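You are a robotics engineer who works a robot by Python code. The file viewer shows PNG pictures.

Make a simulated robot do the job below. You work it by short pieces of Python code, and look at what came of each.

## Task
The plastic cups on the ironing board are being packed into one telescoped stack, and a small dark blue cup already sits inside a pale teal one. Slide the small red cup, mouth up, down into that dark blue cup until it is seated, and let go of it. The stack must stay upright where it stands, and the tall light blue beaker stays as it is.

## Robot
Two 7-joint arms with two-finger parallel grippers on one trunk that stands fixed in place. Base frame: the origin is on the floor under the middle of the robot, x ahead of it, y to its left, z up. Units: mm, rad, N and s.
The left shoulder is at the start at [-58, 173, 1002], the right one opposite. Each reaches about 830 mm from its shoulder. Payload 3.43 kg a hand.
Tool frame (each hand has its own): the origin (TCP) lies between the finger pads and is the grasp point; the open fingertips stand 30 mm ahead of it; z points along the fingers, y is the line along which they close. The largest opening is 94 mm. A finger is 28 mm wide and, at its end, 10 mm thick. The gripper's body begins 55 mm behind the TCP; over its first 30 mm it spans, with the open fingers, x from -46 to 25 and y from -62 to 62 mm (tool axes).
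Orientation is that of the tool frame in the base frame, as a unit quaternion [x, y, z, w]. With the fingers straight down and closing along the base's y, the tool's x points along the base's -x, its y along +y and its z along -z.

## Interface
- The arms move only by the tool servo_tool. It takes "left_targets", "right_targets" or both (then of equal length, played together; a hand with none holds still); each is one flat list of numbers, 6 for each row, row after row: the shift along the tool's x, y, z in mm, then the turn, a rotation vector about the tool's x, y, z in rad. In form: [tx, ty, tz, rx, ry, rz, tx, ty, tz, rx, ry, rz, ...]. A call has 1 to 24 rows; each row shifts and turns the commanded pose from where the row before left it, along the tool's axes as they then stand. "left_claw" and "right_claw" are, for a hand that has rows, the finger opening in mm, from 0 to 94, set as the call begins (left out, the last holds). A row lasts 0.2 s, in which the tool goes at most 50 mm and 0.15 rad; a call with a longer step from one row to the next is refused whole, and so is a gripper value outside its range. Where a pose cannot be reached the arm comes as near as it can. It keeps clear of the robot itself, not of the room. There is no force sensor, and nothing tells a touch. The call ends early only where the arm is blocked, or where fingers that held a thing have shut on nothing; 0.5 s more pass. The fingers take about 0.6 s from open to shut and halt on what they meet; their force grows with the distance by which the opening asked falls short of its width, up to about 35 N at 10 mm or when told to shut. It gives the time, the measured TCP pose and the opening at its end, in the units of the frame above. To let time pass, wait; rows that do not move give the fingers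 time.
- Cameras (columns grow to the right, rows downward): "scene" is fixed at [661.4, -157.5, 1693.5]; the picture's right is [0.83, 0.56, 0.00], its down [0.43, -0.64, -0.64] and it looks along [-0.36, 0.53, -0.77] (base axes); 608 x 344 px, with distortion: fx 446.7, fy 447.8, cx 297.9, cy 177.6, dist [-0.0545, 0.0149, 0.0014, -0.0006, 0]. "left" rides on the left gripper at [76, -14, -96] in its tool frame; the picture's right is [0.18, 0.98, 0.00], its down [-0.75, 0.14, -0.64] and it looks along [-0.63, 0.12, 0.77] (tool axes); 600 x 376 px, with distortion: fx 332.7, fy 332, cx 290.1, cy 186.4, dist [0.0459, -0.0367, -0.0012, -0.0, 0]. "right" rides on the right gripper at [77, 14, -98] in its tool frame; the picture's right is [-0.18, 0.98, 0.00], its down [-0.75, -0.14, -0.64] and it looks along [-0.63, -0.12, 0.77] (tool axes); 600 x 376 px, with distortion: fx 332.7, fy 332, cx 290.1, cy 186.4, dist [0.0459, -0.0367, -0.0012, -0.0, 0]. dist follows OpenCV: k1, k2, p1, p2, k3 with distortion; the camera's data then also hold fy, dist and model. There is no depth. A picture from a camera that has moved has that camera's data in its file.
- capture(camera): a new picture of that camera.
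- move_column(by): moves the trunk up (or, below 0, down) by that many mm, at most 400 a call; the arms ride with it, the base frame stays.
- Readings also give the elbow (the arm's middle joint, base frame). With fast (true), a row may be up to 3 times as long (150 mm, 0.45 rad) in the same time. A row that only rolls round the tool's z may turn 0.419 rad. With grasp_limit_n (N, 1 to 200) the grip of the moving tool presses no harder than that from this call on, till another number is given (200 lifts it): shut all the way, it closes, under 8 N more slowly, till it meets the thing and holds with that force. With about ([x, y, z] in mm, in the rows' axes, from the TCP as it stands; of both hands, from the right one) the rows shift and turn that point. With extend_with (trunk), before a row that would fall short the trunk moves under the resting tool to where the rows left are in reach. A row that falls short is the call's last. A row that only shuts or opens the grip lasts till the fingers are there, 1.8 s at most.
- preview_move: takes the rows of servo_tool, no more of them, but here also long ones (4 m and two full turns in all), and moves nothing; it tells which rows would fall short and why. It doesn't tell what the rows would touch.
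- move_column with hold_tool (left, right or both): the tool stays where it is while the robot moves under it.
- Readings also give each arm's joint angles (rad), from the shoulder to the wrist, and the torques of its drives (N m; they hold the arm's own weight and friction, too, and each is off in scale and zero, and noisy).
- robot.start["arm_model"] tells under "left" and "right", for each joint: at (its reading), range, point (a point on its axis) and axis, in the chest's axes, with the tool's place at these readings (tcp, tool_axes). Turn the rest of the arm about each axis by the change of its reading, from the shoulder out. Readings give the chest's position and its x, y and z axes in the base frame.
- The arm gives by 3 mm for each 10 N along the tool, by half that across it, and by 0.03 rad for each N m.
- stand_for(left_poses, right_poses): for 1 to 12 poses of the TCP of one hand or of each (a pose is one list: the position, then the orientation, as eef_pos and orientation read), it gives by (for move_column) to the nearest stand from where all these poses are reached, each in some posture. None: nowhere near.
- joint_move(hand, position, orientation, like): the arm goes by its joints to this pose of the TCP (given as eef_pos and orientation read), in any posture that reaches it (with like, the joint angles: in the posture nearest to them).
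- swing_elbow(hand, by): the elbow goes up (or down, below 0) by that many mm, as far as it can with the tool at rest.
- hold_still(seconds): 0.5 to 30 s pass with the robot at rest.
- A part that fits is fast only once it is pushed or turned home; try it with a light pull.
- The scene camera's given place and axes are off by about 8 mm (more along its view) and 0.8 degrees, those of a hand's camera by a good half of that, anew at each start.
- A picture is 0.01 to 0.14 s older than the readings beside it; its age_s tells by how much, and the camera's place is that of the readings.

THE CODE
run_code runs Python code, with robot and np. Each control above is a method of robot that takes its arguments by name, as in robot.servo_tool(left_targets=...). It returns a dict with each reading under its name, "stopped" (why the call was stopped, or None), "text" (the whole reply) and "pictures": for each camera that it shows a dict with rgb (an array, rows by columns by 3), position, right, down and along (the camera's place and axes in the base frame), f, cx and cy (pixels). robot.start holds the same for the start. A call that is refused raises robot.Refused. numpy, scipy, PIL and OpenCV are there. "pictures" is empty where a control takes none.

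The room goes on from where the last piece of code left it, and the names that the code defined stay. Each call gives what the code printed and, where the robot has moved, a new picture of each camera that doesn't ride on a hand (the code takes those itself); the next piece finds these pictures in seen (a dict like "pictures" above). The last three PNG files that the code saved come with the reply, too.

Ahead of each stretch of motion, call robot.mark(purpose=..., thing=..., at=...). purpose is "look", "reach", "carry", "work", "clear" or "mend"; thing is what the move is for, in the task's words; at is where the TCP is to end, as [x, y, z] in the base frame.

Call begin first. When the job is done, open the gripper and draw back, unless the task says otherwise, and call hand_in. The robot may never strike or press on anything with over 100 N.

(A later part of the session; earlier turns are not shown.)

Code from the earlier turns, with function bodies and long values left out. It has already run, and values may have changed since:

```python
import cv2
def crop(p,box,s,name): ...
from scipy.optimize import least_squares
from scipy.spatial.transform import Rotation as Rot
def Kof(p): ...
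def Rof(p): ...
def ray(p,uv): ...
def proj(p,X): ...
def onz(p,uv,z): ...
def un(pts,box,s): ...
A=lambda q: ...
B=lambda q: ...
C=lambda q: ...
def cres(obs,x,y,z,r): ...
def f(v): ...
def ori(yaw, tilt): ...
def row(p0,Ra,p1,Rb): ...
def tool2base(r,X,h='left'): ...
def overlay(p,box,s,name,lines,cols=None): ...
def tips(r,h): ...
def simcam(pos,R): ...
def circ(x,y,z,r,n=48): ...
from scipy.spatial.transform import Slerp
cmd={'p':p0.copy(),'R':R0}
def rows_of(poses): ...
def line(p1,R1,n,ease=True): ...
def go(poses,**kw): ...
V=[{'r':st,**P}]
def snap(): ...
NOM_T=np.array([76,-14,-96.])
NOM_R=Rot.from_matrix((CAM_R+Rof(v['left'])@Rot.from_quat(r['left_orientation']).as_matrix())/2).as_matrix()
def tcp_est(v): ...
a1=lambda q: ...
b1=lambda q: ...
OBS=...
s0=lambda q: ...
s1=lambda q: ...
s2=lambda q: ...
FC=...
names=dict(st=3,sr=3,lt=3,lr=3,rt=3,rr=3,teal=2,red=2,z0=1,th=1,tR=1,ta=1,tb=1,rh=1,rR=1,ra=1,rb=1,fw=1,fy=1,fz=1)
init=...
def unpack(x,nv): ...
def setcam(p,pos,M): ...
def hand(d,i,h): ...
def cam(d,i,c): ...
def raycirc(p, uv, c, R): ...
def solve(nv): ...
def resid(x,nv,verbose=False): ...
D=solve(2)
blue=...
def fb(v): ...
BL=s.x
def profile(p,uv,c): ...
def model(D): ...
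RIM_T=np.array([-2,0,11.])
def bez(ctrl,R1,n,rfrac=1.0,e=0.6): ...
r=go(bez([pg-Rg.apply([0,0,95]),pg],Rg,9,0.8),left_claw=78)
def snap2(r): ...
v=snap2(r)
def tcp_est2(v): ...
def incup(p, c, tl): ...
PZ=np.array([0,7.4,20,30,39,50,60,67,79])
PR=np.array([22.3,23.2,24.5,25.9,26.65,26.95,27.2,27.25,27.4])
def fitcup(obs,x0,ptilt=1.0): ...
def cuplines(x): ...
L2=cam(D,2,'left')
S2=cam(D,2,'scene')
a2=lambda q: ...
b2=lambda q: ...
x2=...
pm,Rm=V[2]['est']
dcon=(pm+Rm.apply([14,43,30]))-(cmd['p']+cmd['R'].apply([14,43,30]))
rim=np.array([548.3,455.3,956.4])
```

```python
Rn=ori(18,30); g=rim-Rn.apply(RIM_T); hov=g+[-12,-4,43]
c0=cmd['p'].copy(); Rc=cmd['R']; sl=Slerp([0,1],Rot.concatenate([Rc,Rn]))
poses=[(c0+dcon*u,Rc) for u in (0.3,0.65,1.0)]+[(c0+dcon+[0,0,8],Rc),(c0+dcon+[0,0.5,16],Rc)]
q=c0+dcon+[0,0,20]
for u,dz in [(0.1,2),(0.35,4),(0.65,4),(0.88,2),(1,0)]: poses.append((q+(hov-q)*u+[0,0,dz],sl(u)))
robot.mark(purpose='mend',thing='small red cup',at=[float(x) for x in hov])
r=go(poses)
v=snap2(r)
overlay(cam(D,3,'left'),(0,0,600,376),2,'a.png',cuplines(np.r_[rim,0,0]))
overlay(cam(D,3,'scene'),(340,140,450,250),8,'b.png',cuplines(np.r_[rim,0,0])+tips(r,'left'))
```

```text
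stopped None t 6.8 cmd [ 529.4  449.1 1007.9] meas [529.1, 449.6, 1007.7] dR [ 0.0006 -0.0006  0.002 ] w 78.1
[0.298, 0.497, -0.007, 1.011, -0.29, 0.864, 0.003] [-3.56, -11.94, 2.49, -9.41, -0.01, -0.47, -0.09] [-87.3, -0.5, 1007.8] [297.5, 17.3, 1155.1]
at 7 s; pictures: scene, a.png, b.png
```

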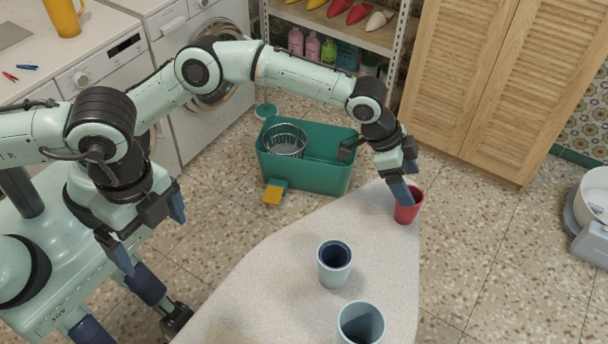

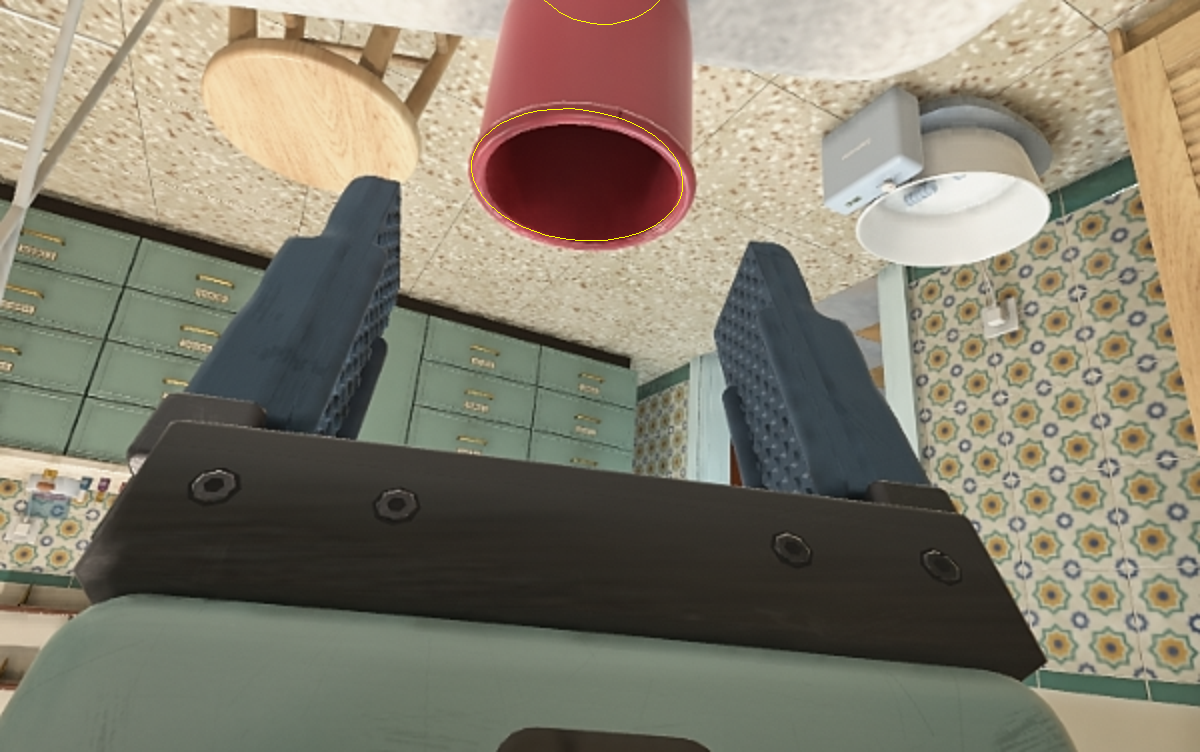

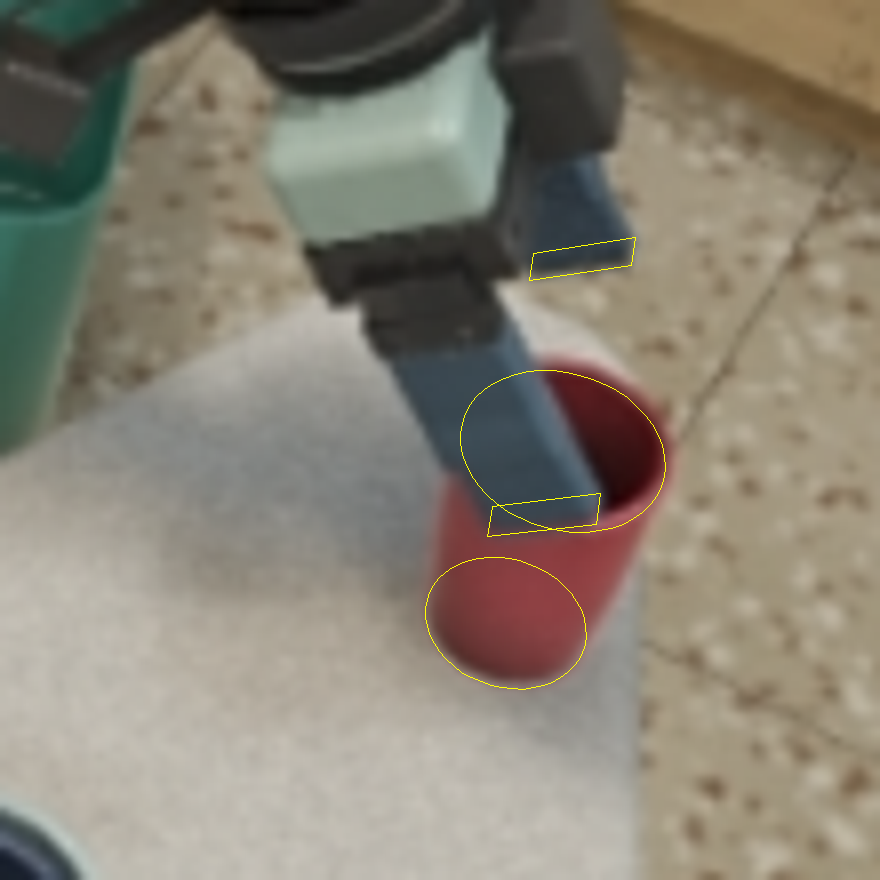

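```python
def shift(pa,pb,box):
    a=cv2.cvtColor(pa['rgb'],cv2.COLOR_RGB2GRAY)[box[1]:box[3],box[0]:box[2]].astype(np.float32); b=cv2.cvtColor(pb['rgb'],cv2.COLOR_RGB2GRAY)[box[1]:box[3],box[0]:box[2]].astype(np.float32)
    cc,W=cv2.findTransformECC(a,b,np.eye(2,3,dtype=np.float32),cv2.MOTION_TRANSLATION,(3,100,1e-6),None,3); return W[:,2].round(2),round(cc,3)
for i in (1,2,3):
    print(i,'stack',shift(V[0]['scene'],V[i]['scene'],(314,236,356,275)),'beaker',shift(V[0]['scene'],V[i]['scene'],(334,296,390,343)),'floor',shift(V[0]['scene'],V[i]['scene'],(440,200,540,320)),'right cam',shift(V[0]['right'],V[i]['right'],(20,5,220,50)))
crop(v['left'],(225,0,360,135),7,'a.png')
crop(v['scene'],(380,170,440,245),12,'b.png')
```

```text
1 stack (array([-0.04,  0.06], dtype=float32), 0.993) beaker (array([-0.01, -0.01], dtype=float32), 1.0) floor (array([0., 0.], dtype=float32), 0.999) right cam (array([-0.04, -0.05], dtype=float32), 0.999)
2 stack (array([0.01, 0.01], dtype=float32), 0.999) beaker (array([0.02, 0.  ], dtype=float32), 1.0) floor (array([-0.,  0.], dtype=float32), 0.999) right cam (array([0.07, 0.54], dtype=float32), 0.95)
3 stack (array([0.01, 0.01], dtype=float32), 0.999) beaker (array([-0., -0.], dtype=float32), 1.0) floor (array([-0., -0.], dtype=float32), 0.999) right cam (array([-0.03, -0.04], dtype=float32), 0.997)
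at 7 s; pictures: a.png, b.png
```

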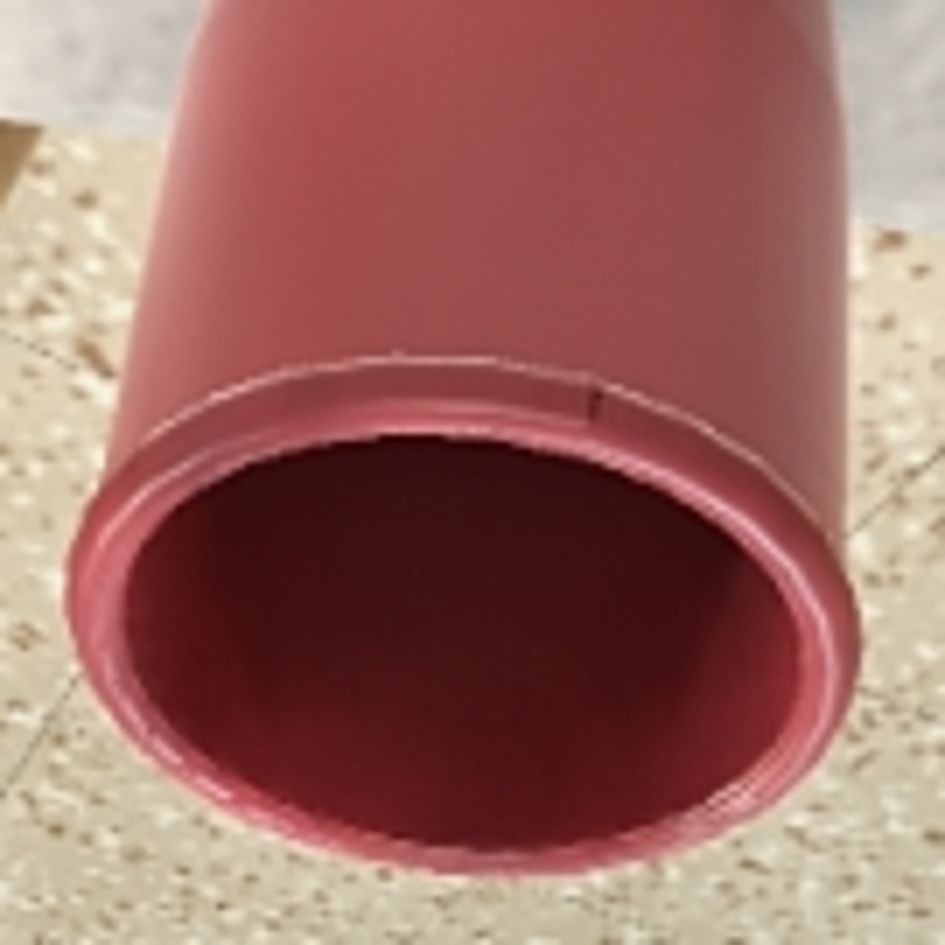

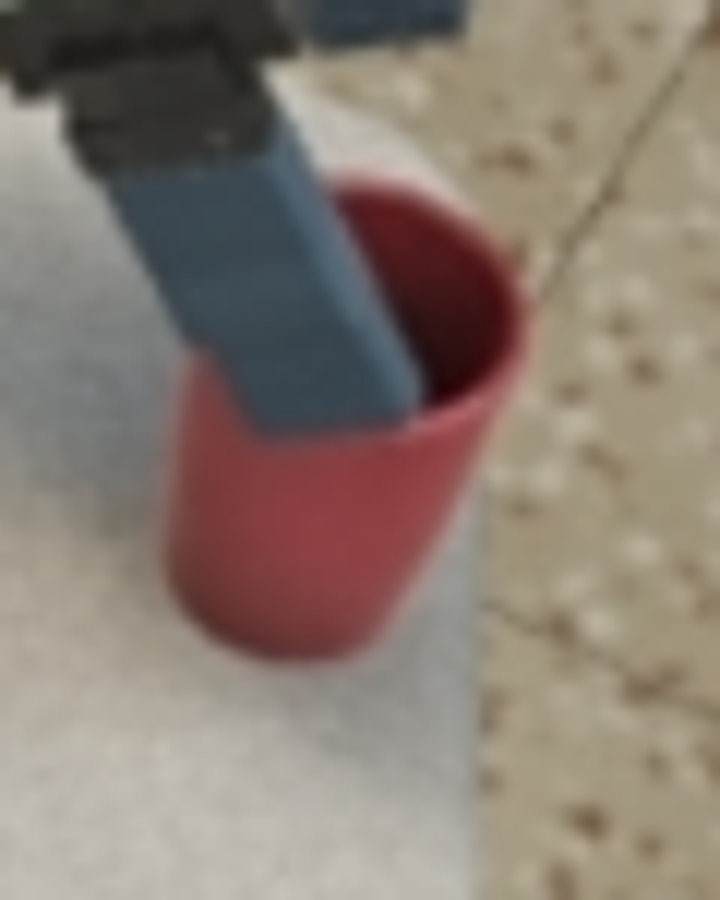

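```python
a3=lambda q:un(q,(225,0),7)
names['red2']=2; init['red2']=[548,456]
o3=[(3,'left','red2_out',a3([(63,595),(72,545),(75,660),(115,727),(180,790),(280,840),(400,870),(520,878),(640,862),(750,818),(820,755),(853,695),(863,645),(855,598)])),
(3,'left','red2_in',a3([(123,618),(140,555),(200,492),(290,451),(420,434),(550,447),(660,490),(750,560),(792,625),(802,668)])),
(3,'scene','red2_out',b2([(365,174),(430,190),(485,230),(518,280),(528,330),(510,385),(460,425)])),
(3,'scene','red2_base',b2([(166,580),(195,628),(245,657),(300,665),(355,653)]))]
OBS+=o3
s3=lambda q:un([q],(340,140),8)[0]
FC+=[(3,'scene','left',1,1,0,s3((533,272))),(3,'scene','left',-1,1,0,s3((630,260))),(3,'scene','left',1,-1,1,b2([(255,437)])[0]),(3,'scene','left',-1,-1,1,b2([(408,428)])[0])]
FC+=[(3,'left','left',sx,sy,0,un([q],(0,0),2)[0]) for (sx,sy),q in zip([(1,-1),(-1,-1),(1,1),(-1,1)],[(400,181),(400,286),(749,241),(714,333)])]
VERB=True
D=solve(4)
```

```text
st [ 2.9 -1.6 -2.2] +- [3.6 2.7 3.3]
sr [-0.0099 -0.0123  0.0052] +- [0.0043 0.004  0.0027]
lt [  5.7   0.6 -11.6] +- [0.5 0.5 1. ]
lr [ 0.0066 -0.0041 -0.0056] +- [0.0025 0.0026 0.0023]
rt [ 1.1  1.2 -2.5] +- [0.6 0.5 1. ]
rr [-0.0034  0.0041 -0.0008] +- [0.0036 0.0022 0.0029]
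teal [490.6 240.2] +- [0.8 0.6]
red [547.5 400.2] +- [0.9 0.7]
z0 877.7 +- 1.4
th 89.7 +- 1.0
tR 32.6 +- 0.2
ta 1.8 +- 0.1
tb 27.6 +- 0.6
rh 79.1 +- 0.9
rR 26.8 +- 0.1
ra 2.2 +- 0.1
rb 22.4 +- 0.6
fw 13.5 +- 0.1
fy 0.8 +- 0.3
fz 29.9 +- 0.7
red2 [547.8 456.7] +- [1.  0.7]
dv [[ 0.1  0.   0.3]
 [ 0.3 -0.3 -0.2]
 [-0.   0.  -0. ]
 [-0.4  0.2 -0.1]] +- [[0.5 0.5 0.6]
 [0.5 0.4 0.4]
 [0.6 0.6 0.6]
 [0.7 0.6 0.5]]
0 scene teal_out [-0.3 -0.  -0.   0.   0.1 -0.2 -0.3 -0.  -0.1 -0.1 -0.2 -0.2]
0 scene teal_base [ 0.3  0.1 -0.   0.4  0.2]
0 scene red_out [ 0.1 -0.3 -0.1  0.   0.3 -0.1 -0.1  0.1  0.2  0.1  0.1  0.1]
0 scene red_base [-0.2  0.   0.2  0.3 -0.3]
0 left teal_base [-0.1 -0.   0.1 -0.1 -0. ]
0 left red_base [-0.  -0.   0.2  0.1 -0.3]
0 left teal_in [-0.1  0.4  0.3  0.  -0.2]
0 right teal_in [-0.2  0.1  0.1  0.3  0.1 -0.1  0.1]
0 right teal_base [-0.6 -0.2  0.   0.1 -0.1]
0 right red_base [-0.   0.1  0.2  0.1]
1 left teal_out [-0.1 -0.1  0.   0.2 -0.1  0.1  0.4  0.6  0.5  0.  -0.4 -0.   0.1]
1 left teal_in [-0.1 -0.1 -0.2 -0.   0.4  0.3 -0.   0.  -0.1 -0.3]
1 left red_out [-0.1  0.  -0.   0.2 -0.1 -0.2  0.1  0.1  0.1  0.1  0.1]
1 left red_in [ 0.3 -0.2 -0.2  0.2  0.3  0.4 -0.  -0.2  0. ]
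1 left red_base [-0.1 -0.1 -0.1  0.   0.  -0.1  0.1]
3 left red2_out [-0.  -0.3  0.1  0.1  0.6  0.2 -0.1 -0.2 -0.3 -0.2 -0.4 -0.1  0.3  0.1]
3 left red2_in [ 0.3 -0.5 -0.3 -0.   0.1  0.4 -0.  -0.6 -0.3  0.6]
3 scene red2_out [ 0.2  0.4  0.1 -0.2 -0.3 -0.3 -0.2]
3 scene red2_base [-0.1  0.2  0.1  0.   0.1]
0 left left 1 -1 0 [0.5 0.4]
0 left left -1 -1 0 [-0.1 -0.3]
0 left left 1 1 0 [-0.1 -0. ]
0 left left -1 1 0 [-0.2 -0.4]
0 scene left 1 1 0 [-0.1  0. ]
0 scene left -1 1 0 [ 0.1 -0.1]
0 scene left -1 -1 0 [0.1 0.2]
0 scene left 1 -1 1 [ 0.2 -0. ]
0 scene left -1 -1 1 [ 0.4 -0.1]
1 scene left 1 1 0 [-0.1 -0. ]
1 scene left -1 1 0 [ 0.  -0.2]
1 scene left 1 -1 1 [-0.  -0.1]
1 scene left -1 -1 1 [ 0.1 -0.1]
1 scene left -1 -1 0 [-0.   0.2]
0 scene right 1 1 0 [-0.3  0.5]
0 scene right -1 1 0 [-0.1  0.2]
0 right right 1 -1 0 [ 0.  -0.8]
0 right right -1 -1 0 [0.1 0.7]
0 right right 1 1 0 [0.  0.1]
0 right right -1 1 0 [0. 0.]
3 scene left 1 1 0 [-0.3  0.6]
3 scene left -1 1 0 [-0.1  0.2]
3 scene left 1 -1 1 [-0.1  0.1]
3 scene left -1 -1 1 [ 0.2 -0.6]
3 left left 1 -1 0 [-0.3  0.5]
3 left left -1 -1 0 [-0.6 -0.1]
3 left left 1 1 0 [ 0.7 -0. ]
3 left left -1 1 0 [-0.  -0.1]
at 7 s; pictures: none, as the robot has not moved
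```

```python
VERB=False
rim=np.r_[D['red2'],D['z0']+D['rh']]
RIM_T=np.array([-2,0,10.])
g=rim-Rn.apply(RIM_T)
robot.mark(purpose='reach',thing='small red cup',at=[float(x) for x in g])
r=go(line(g,Rn,4))
v=snap2(r)
overlay(cam(D,4,'left'),(0,0,600,376),2,'a.png',cuplines(np.r_[rim,0,0]))
overlay(cam(D,4,'scene'),(340,140,450,250),8,'b.png',cuplines(np.r_[rim,0,0])+tips(r,'left'))
```

```text
stopped None t 8.3 cmd [541.4 454.6 964.5] meas [543.0, 455.9, 965.9] dR [ 0.0017 -0.0005 -0.0019] w 78.1
[0.319, 0.578, -0.01, 1.002, -0.283, 0.789, -0.002] [-3.89, -12.54, 2.21, -9.25, -0.01, -0.49, -0.02] [-87.3, -0.5, 1007.8] [297.6, 17.3, 1155.0]
at 8 s; pictures: scene, a.png, b.png
```

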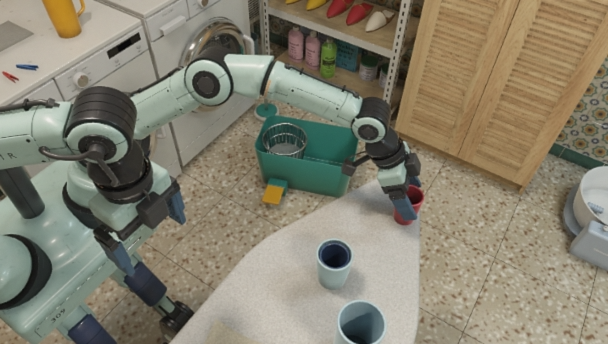

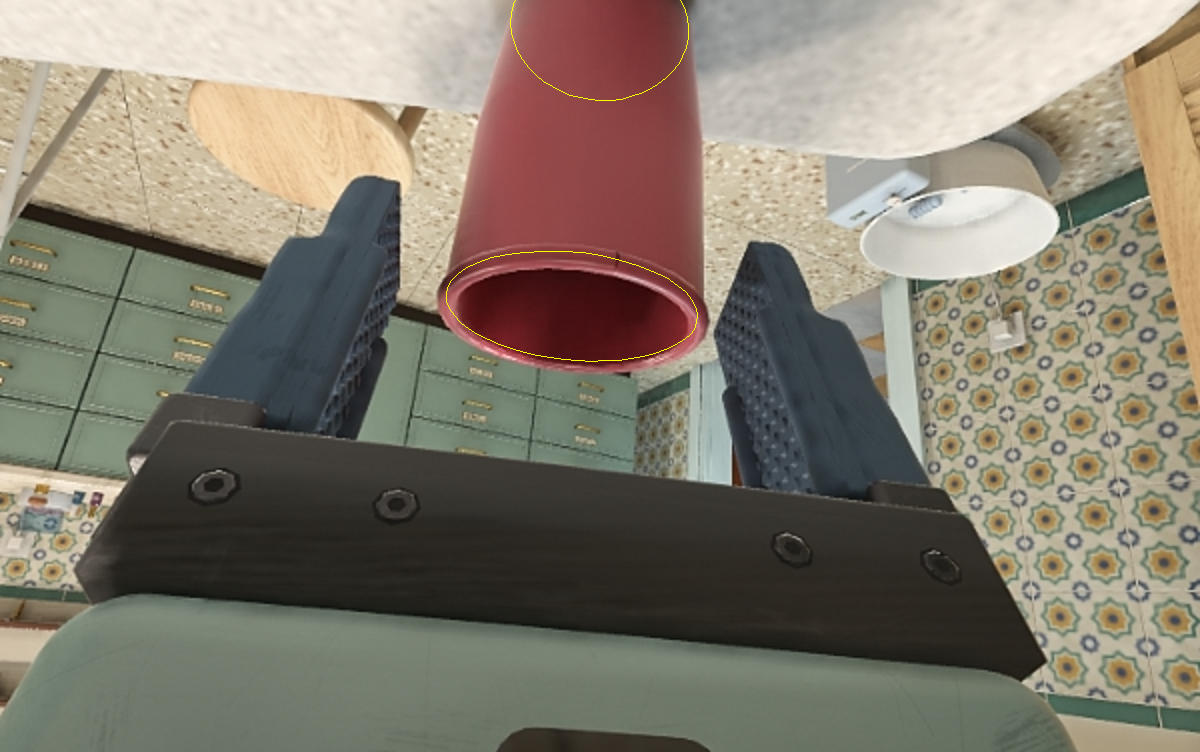

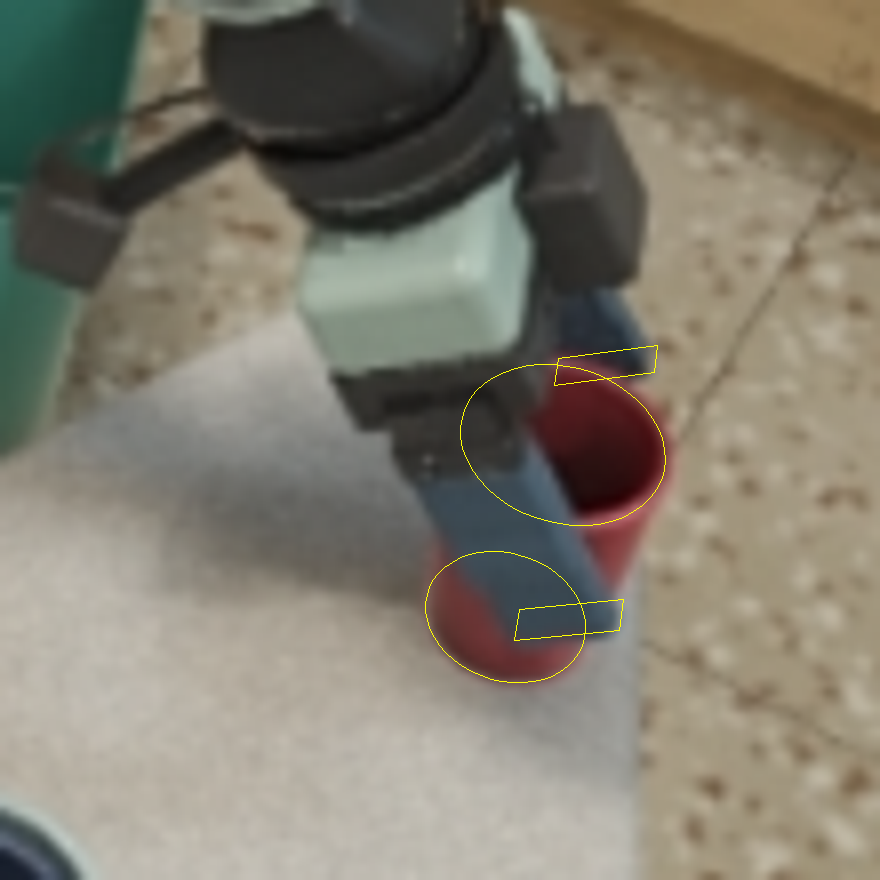

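```python
r=go([(cmd['p'],cmd['R'])],left_claw=0,grasp_limit_n=10)
v=snap2(r)
overlay(cam(D,5,'left'),(0,0,600,376),2,'a.png',cuplines(np.r_[rim,0,0]))
overlay(cam(D,5,'scene'),(340,140,450,250),8,'b.png',cuplines(np.r_[rim,0,0])+tips(r,'left'))
print('stack',shift(V[0]['scene'],v['scene'],(314,236,356,275)))
```

```text
stopped None t 10.2 cmd [541.4 454.6 964.5] meas [542.9, 456.0, 966.1] dR [ 0.0017 -0.0005 -0.0019] w 54.4
[0.319, 0.578, -0.01, 1.002, -0.283, 0.789, -0.002] [-3.5, -12.24, 2.56, -9.55, 0.03, -0.45, -0.09] [-87.3, -0.5, 1007.8] [297.6, 17.3, 1155.0]
stack (array([0.  , 0.02], dtype=float32), 0.999)
at 10 s; pictures: scene, a.png, b.png
```

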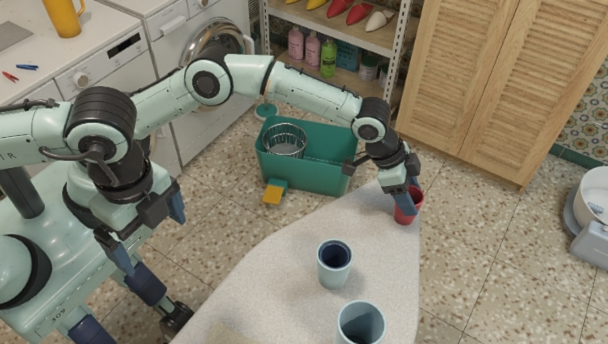

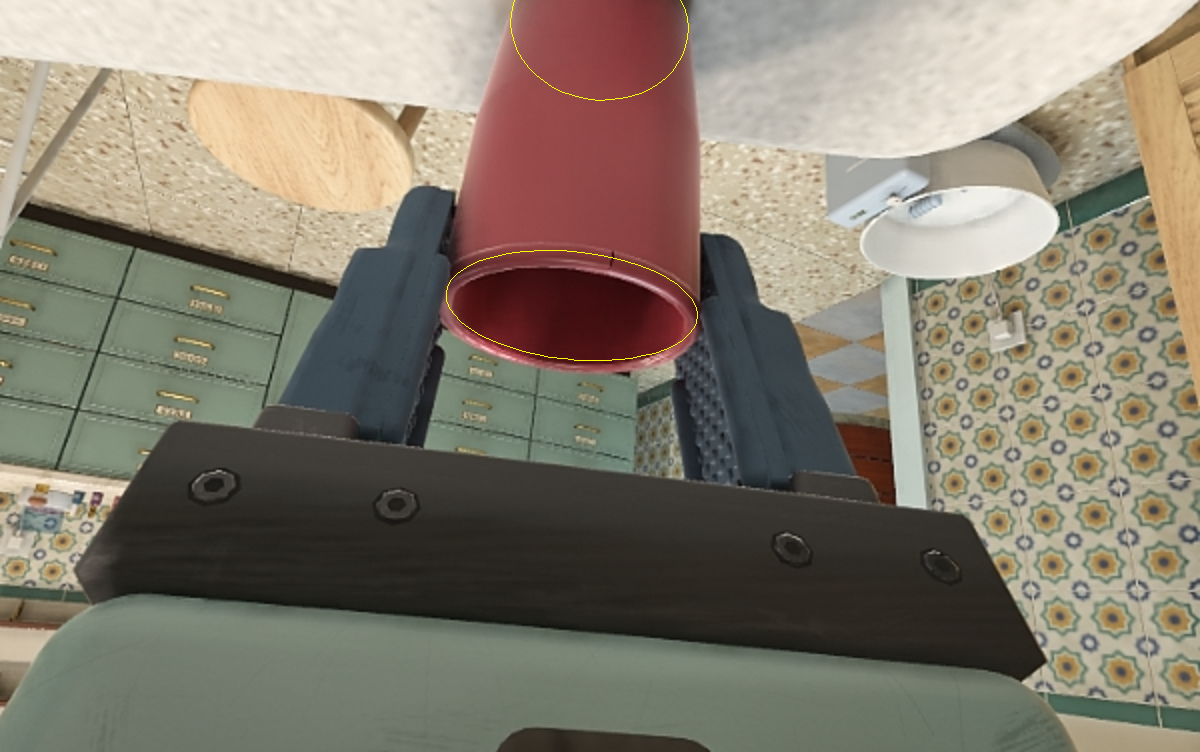

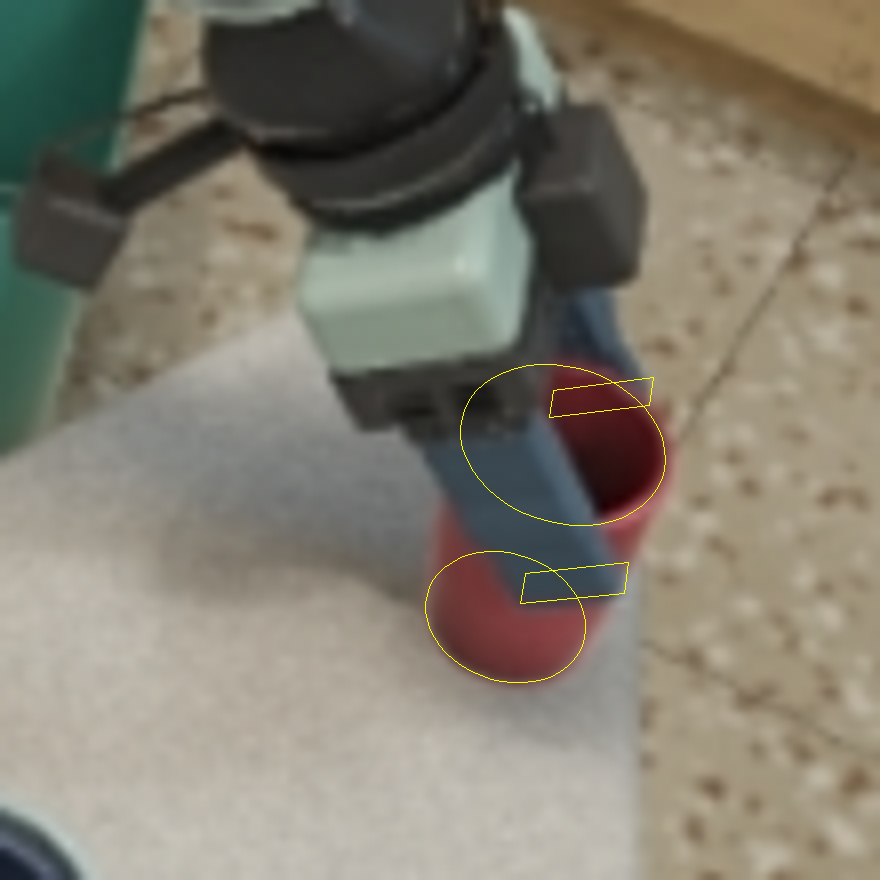

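```python
L1=cam(D,1,'left'); S=cam(D,1,'scene'); RC=cam(D,1,'right')
blue={k:({'l':L1,'r':RC,'s':S}[k[0]],uv,sg) for k,(p,uv,sg) in blue.items()}
BL=least_squares(fb,[490,240,960,27]).x; print(BL)
g=cmd['p'].copy()
hov=g+np.r_[BL[:2]-rim[:2]+[0.3,1.0],985-D['z0']]
poses=bez([g+[0,0,100],hov+[22,85,22],hov],Rn,11)
for p,_ in poses: print((p-g+np.r_[rim[:2],D['z0']]).round(0),round(float(np.hypot(*(p-hov)[:2]))))
txt=robot.preview_move(left_targets=rows_of(poses))['text']; print(txt); assert 'every row' in txt
robot.mark(purpose='carry',thing='small red cup',at=[float(x) for x in hov-[0,0,47]])
r=go(poses)
v=snap2(r)
off=rim-g
xh=np.r_[cmd['p']+off,0,0]
stk=[model(D)[0],model(D)[4]]
overlay(cam(D,6,'left'),(0,0,600,376),2,'a.png',cuplines(xh)+stk)
overlay(cam(D,6,'scene'),(295,185,385,295),9,'b.png',cuplines(xh)+stk)
overlay(cam(D,6,'right'),(460,100,600,260),6,'c.png',cuplines(xh)+stk)
```

```text
[490.50812782 240.37001822 962.44376537  26.52428589]
[548. 456. 892.] 222
[546. 451. 912.] 217
[543. 438. 935.] 204
[537. 418. 956.] 182
[530. 391. 973.] 155
[522. 360. 984.] 123
[514. 330. 990.] 91
[506. 300. 992.] 61
[500. 275. 991.] 35
[494. 255. 988.] 14
[491. 241. 985.] 0
every row is in reach
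stopped None t 12.9 cmd [ 484.4  239.3 1071.8] meas [485.8, 238.4, 1071.9] dR [-0.0014  0.003  -0.0003] w 54.4
[-0.234, 0.25, -0.066, 1.447, -0.672, 0.932, 0.651] [-3.24, -7.88, 4.06, -9.88, -0.11, -0.29, -0.12] [-87.2, -0.5, 1007.8] [297.7, 17.3, 1154.9]
at 13 s; pictures: scene, a.png, b.png, c.png
```

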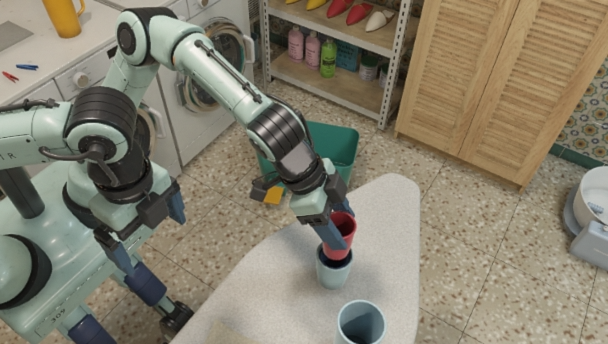

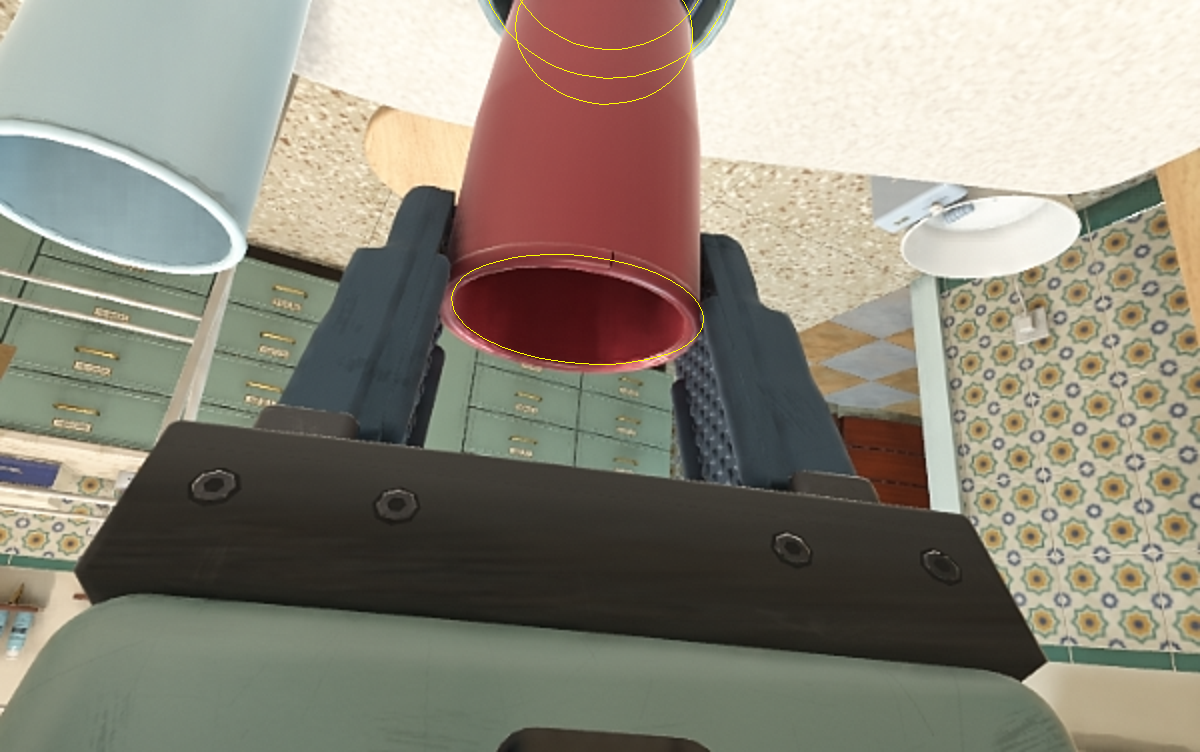

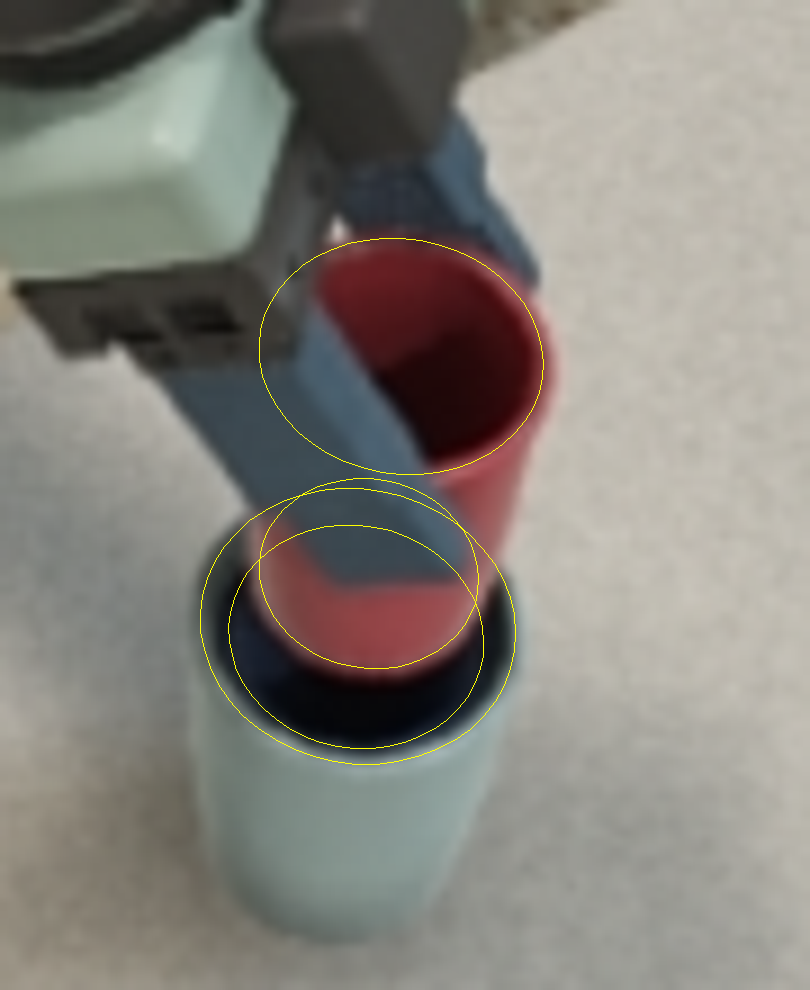

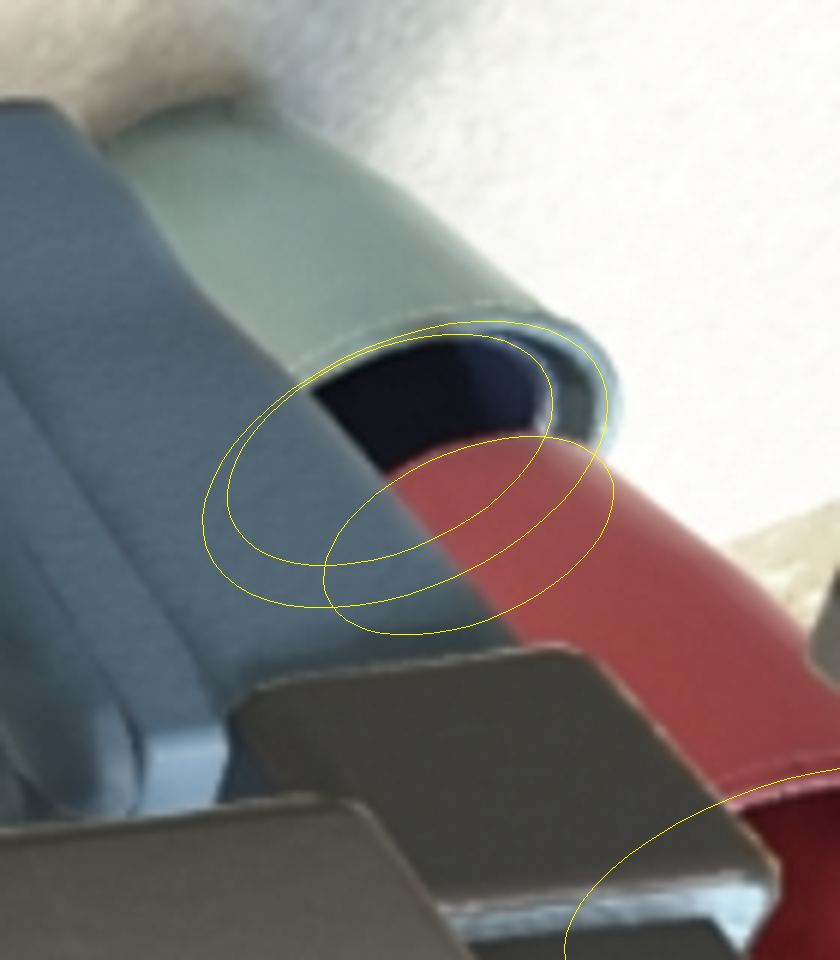

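```python
crop(v['scene'],(315,200,365,275),14,'a.png')
crop(v['right'],(505,140,600,245),9,'b.png')
crop(v['left'],(210,0,380,190),5,'c.png')
print('cup in hand',shift(V[5]['left'],v['left'],(235,115,340,165)), V[6]['est'][0], V[5]['est'][0])
```

```text
cup in hand (array([-0.03, -0.03], dtype=float32), 0.985) [ 486.02234325  238.00992656 1071.88633789] [542.57391593 454.48781154 965.33747586]
at 13 s; pictures: a.png, b.png, c.png
```

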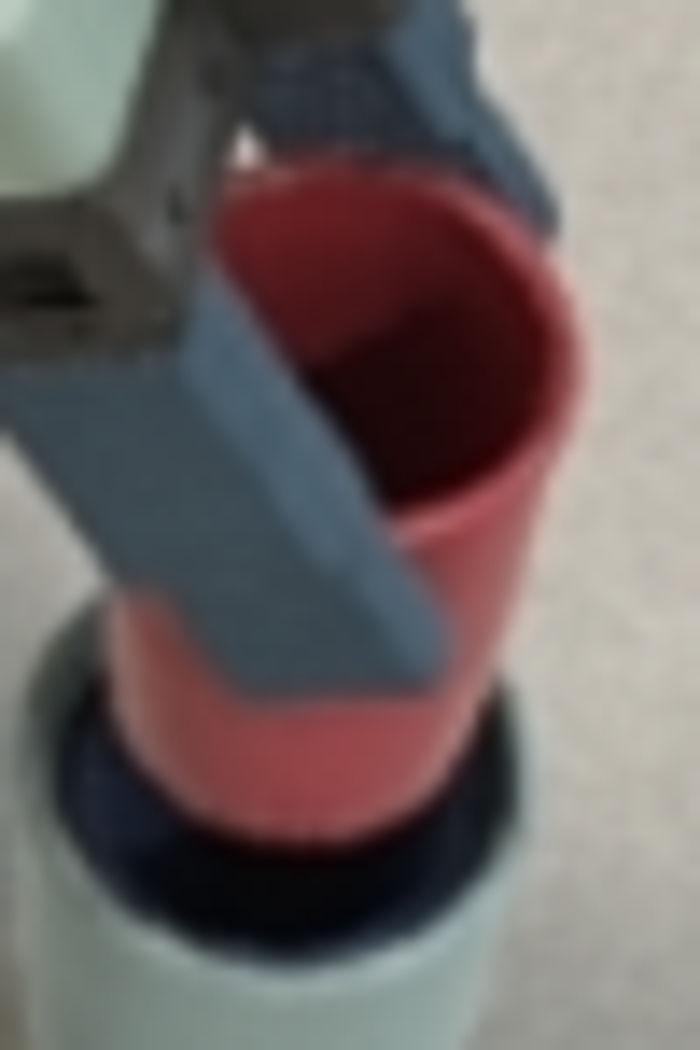

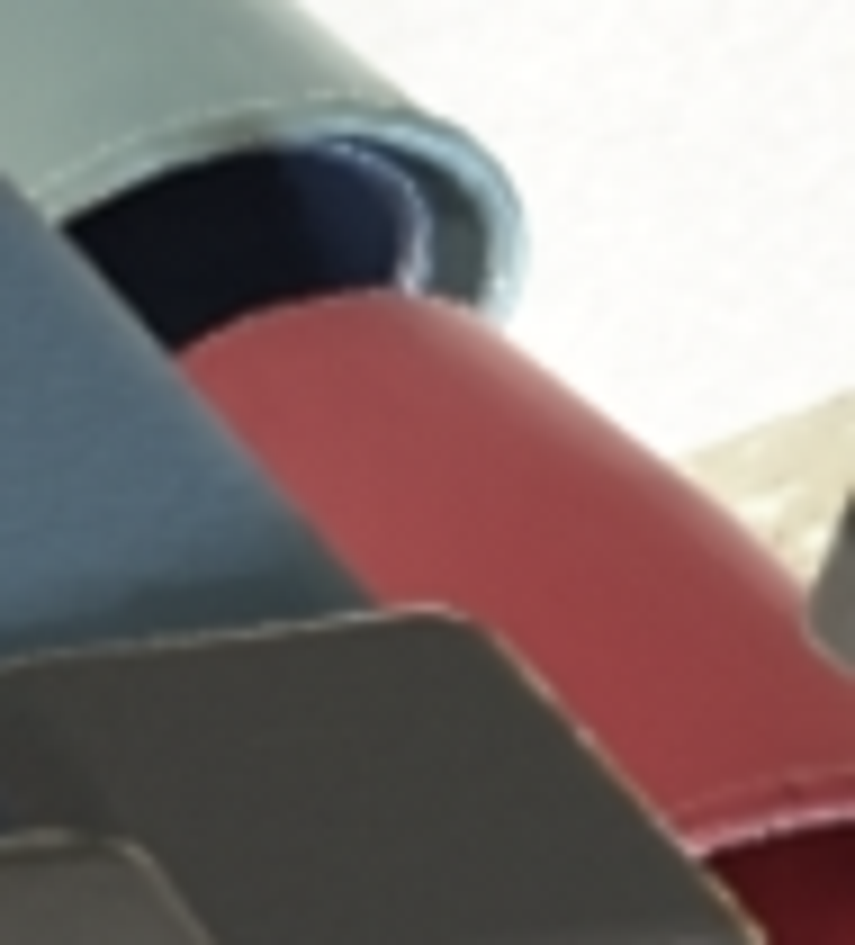

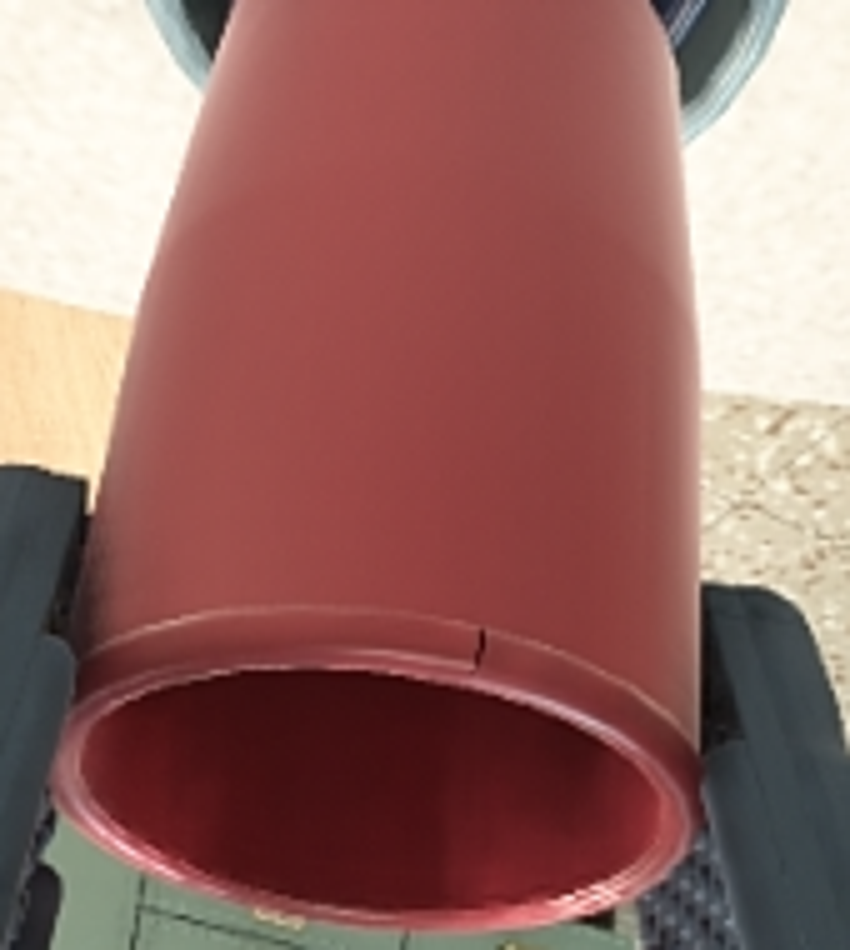

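```python
L6=cam(D,6,'left'); S6=cam(D,6,'scene'); R6=cam(D,6,'right')
sa=lambda q:un(q,(315,200),14); rb_=lambda q:un(q,(505,140),9); lc=lambda q:un(q,(210,0),5)
oS=[(S6,'out',sa([(345,154),(450,178),(560,265),(585,360),(565,440)])),(S6,'base',sa([(125,745),(170,805),(230,843),(300,856),(370,844),(430,805),(470,745)])),(S6,'side',sa([(106,620),(540,530),(510,640)]))]
oR=[(R6,'base',rb_([(182,355),(240,319),(310,295),(380,287),(440,297)])),(R6,'side',rb_([(550,370),(650,445),(740,525),(795,590)])),(R6,'in',rb_([(705,860),(770,837),(845,820)]))]
oL=[(L6,'out',lc([(52,795),(90,842),(170,884),(330,923),(450,932),(570,920),(650,889),(690,850)])),(L6,'in',lc([(80,765),(110,722),(200,682),(320,666),(450,678),(560,718),(630,765),(660,810)])),(L6,'side',lc([(185,170),(160,250),(133,340),(112,430),(688,200),(696,300),(701,400),(701,550)]))]
x6,b6=fitcup(oS+oR,xh[:3]); x6l,b6l=fitcup(oL,xh[:3],0.01); x6a,b6a=fitcup(oS+oR+oL,xh[:3])
uv=lc([(146,5),(165,45),(195,88),(790,10),(765,62),(725,115),(692,143)])
def ft(x):
    s,rg=raycirc(L6,uv,np.r_[x,D['z0']+D['th']],D['tR']); return (s-D['ta'])/rg*L6['f']
s=least_squares(ft,D['teal']); print('teal by left',s.x.round(1),s.fun.round(1),'model',D['teal'],BL)
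```

```text
rim [ 492.1  241.9 1062.4] tilt deg [-2.   0.9] base [490.8 239.2 983.3] sd [0.596 0.9   0.54  0.017 0.01 ]
[ 0.1  0.1  0.2 -0.5 -0.8  0.1  0.2  0.5  0.5  0.6  0.7  1.2  0.5 -0.1
  0.5 -0.6 -0.1  0.1  0.3  0.5  0.8  0.6 -0.  -0.8 -0.1 -0.1 -0.3 -0.
  0. ]
rim [ 491.8  239.9 1064.2] tilt deg [0.3 0.5] base [491.1 240.2 985.1] sd [0.366 0.266 0.205 0.005 0.004]
[-0.5  0.7  0.4 -0.3 -0.1  0.1 -0.3 -1.2  1.7 -1.5 -0.6  0.7  1.2 -0.
 -1.   0.   0.3 -0.3 -0.2  0.1  1.   0.4 -0.1  0.1  0.2  0.4]
rim [ 491.7  239.8 1064.2] tilt deg [0.3 0.6] base [490.8 240.1 985. ] sd [0.274 0.231 0.171 0.005 0.004]
[-0.   0.2  0.6  0.1 -0.3  0.6  0.8  1.1  1.2  1.2  1.1  1.2  0.6  0.3
  0.8  0.4  0.9  1.   1.   0.8  0.7  0.9  0.4 -0.3  0.2  0.5  0.6 -0.4
  0.9  0.7  0.   0.2  0.3 -0.2 -1.2  1.8 -1.8 -0.8  0.6  1.1 -0.1 -1.1
 -0.   0.2 -0.4 -0.3  0.   0.8  0.2 -0.2  0.   0.   0. ]
teal by left [492.7 241. ] [ 0.7  0.4 -0.   1.1  0.5 -0.1 -0.7] model [490.58996966 240.17138582] [490.50812782 240.37001822 962.44376537  26.52428589]
at 13 s; pictures: none, as the robot has not moved
```

```python
h0=cmd['p'].copy(); cor=np.array([0.3,0.6,0])
robot.mark(purpose='carry',thing='small red cup',at=[float(x) for x in h0+cor-[0,0,46]])
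r=go([(h0+cor-[0,0,d],Rn) for d in (7,16,24,32,38,43,46)])
v=snap2(r)
xh=np.r_[x6a[:3]+cmd['p']-h0,x6a[3:]]
print('cup in hand',shift(V[6]['left'],v['left'],(235,115,340,165)),tcp_est2(v)[0])
overlay(cam(D,7,'left'),(150,0,450,200),4,'a.png',stk)
overlay(cam(D,7,'scene'),(295,195,385,295),9,'b.png',cuplines(xh)[:1]+model(D)[:2])
overlay(cam(D,7,'right'),(460,100,600,240),7,'c.png',cuplines(xh)[:1]+model(D)[:2])
```

```text
stopped None t 14.6 cmd [ 484.7  239.9 1025.8] meas [484.4, 239.7, 1036.4] dR [ 0.001  -0.0089 -0.0024] w 54.5
[-0.218, 0.26, -0.091, 1.552, -0.714, 0.808, 0.709] [-1.98, -3.73, 0.94, -1.74, 0.41, 0.38, 0.11] [-87.0, -0.7, 1007.0] [296.0, 17.6, 1156.0]
cup in hand (array([0.72, 3.21], dtype=float32), 0.992) [ 485.38699987  238.97345907 1035.98301737]
at 15 s; pictures: scene, a.png, b.png, c.png
```

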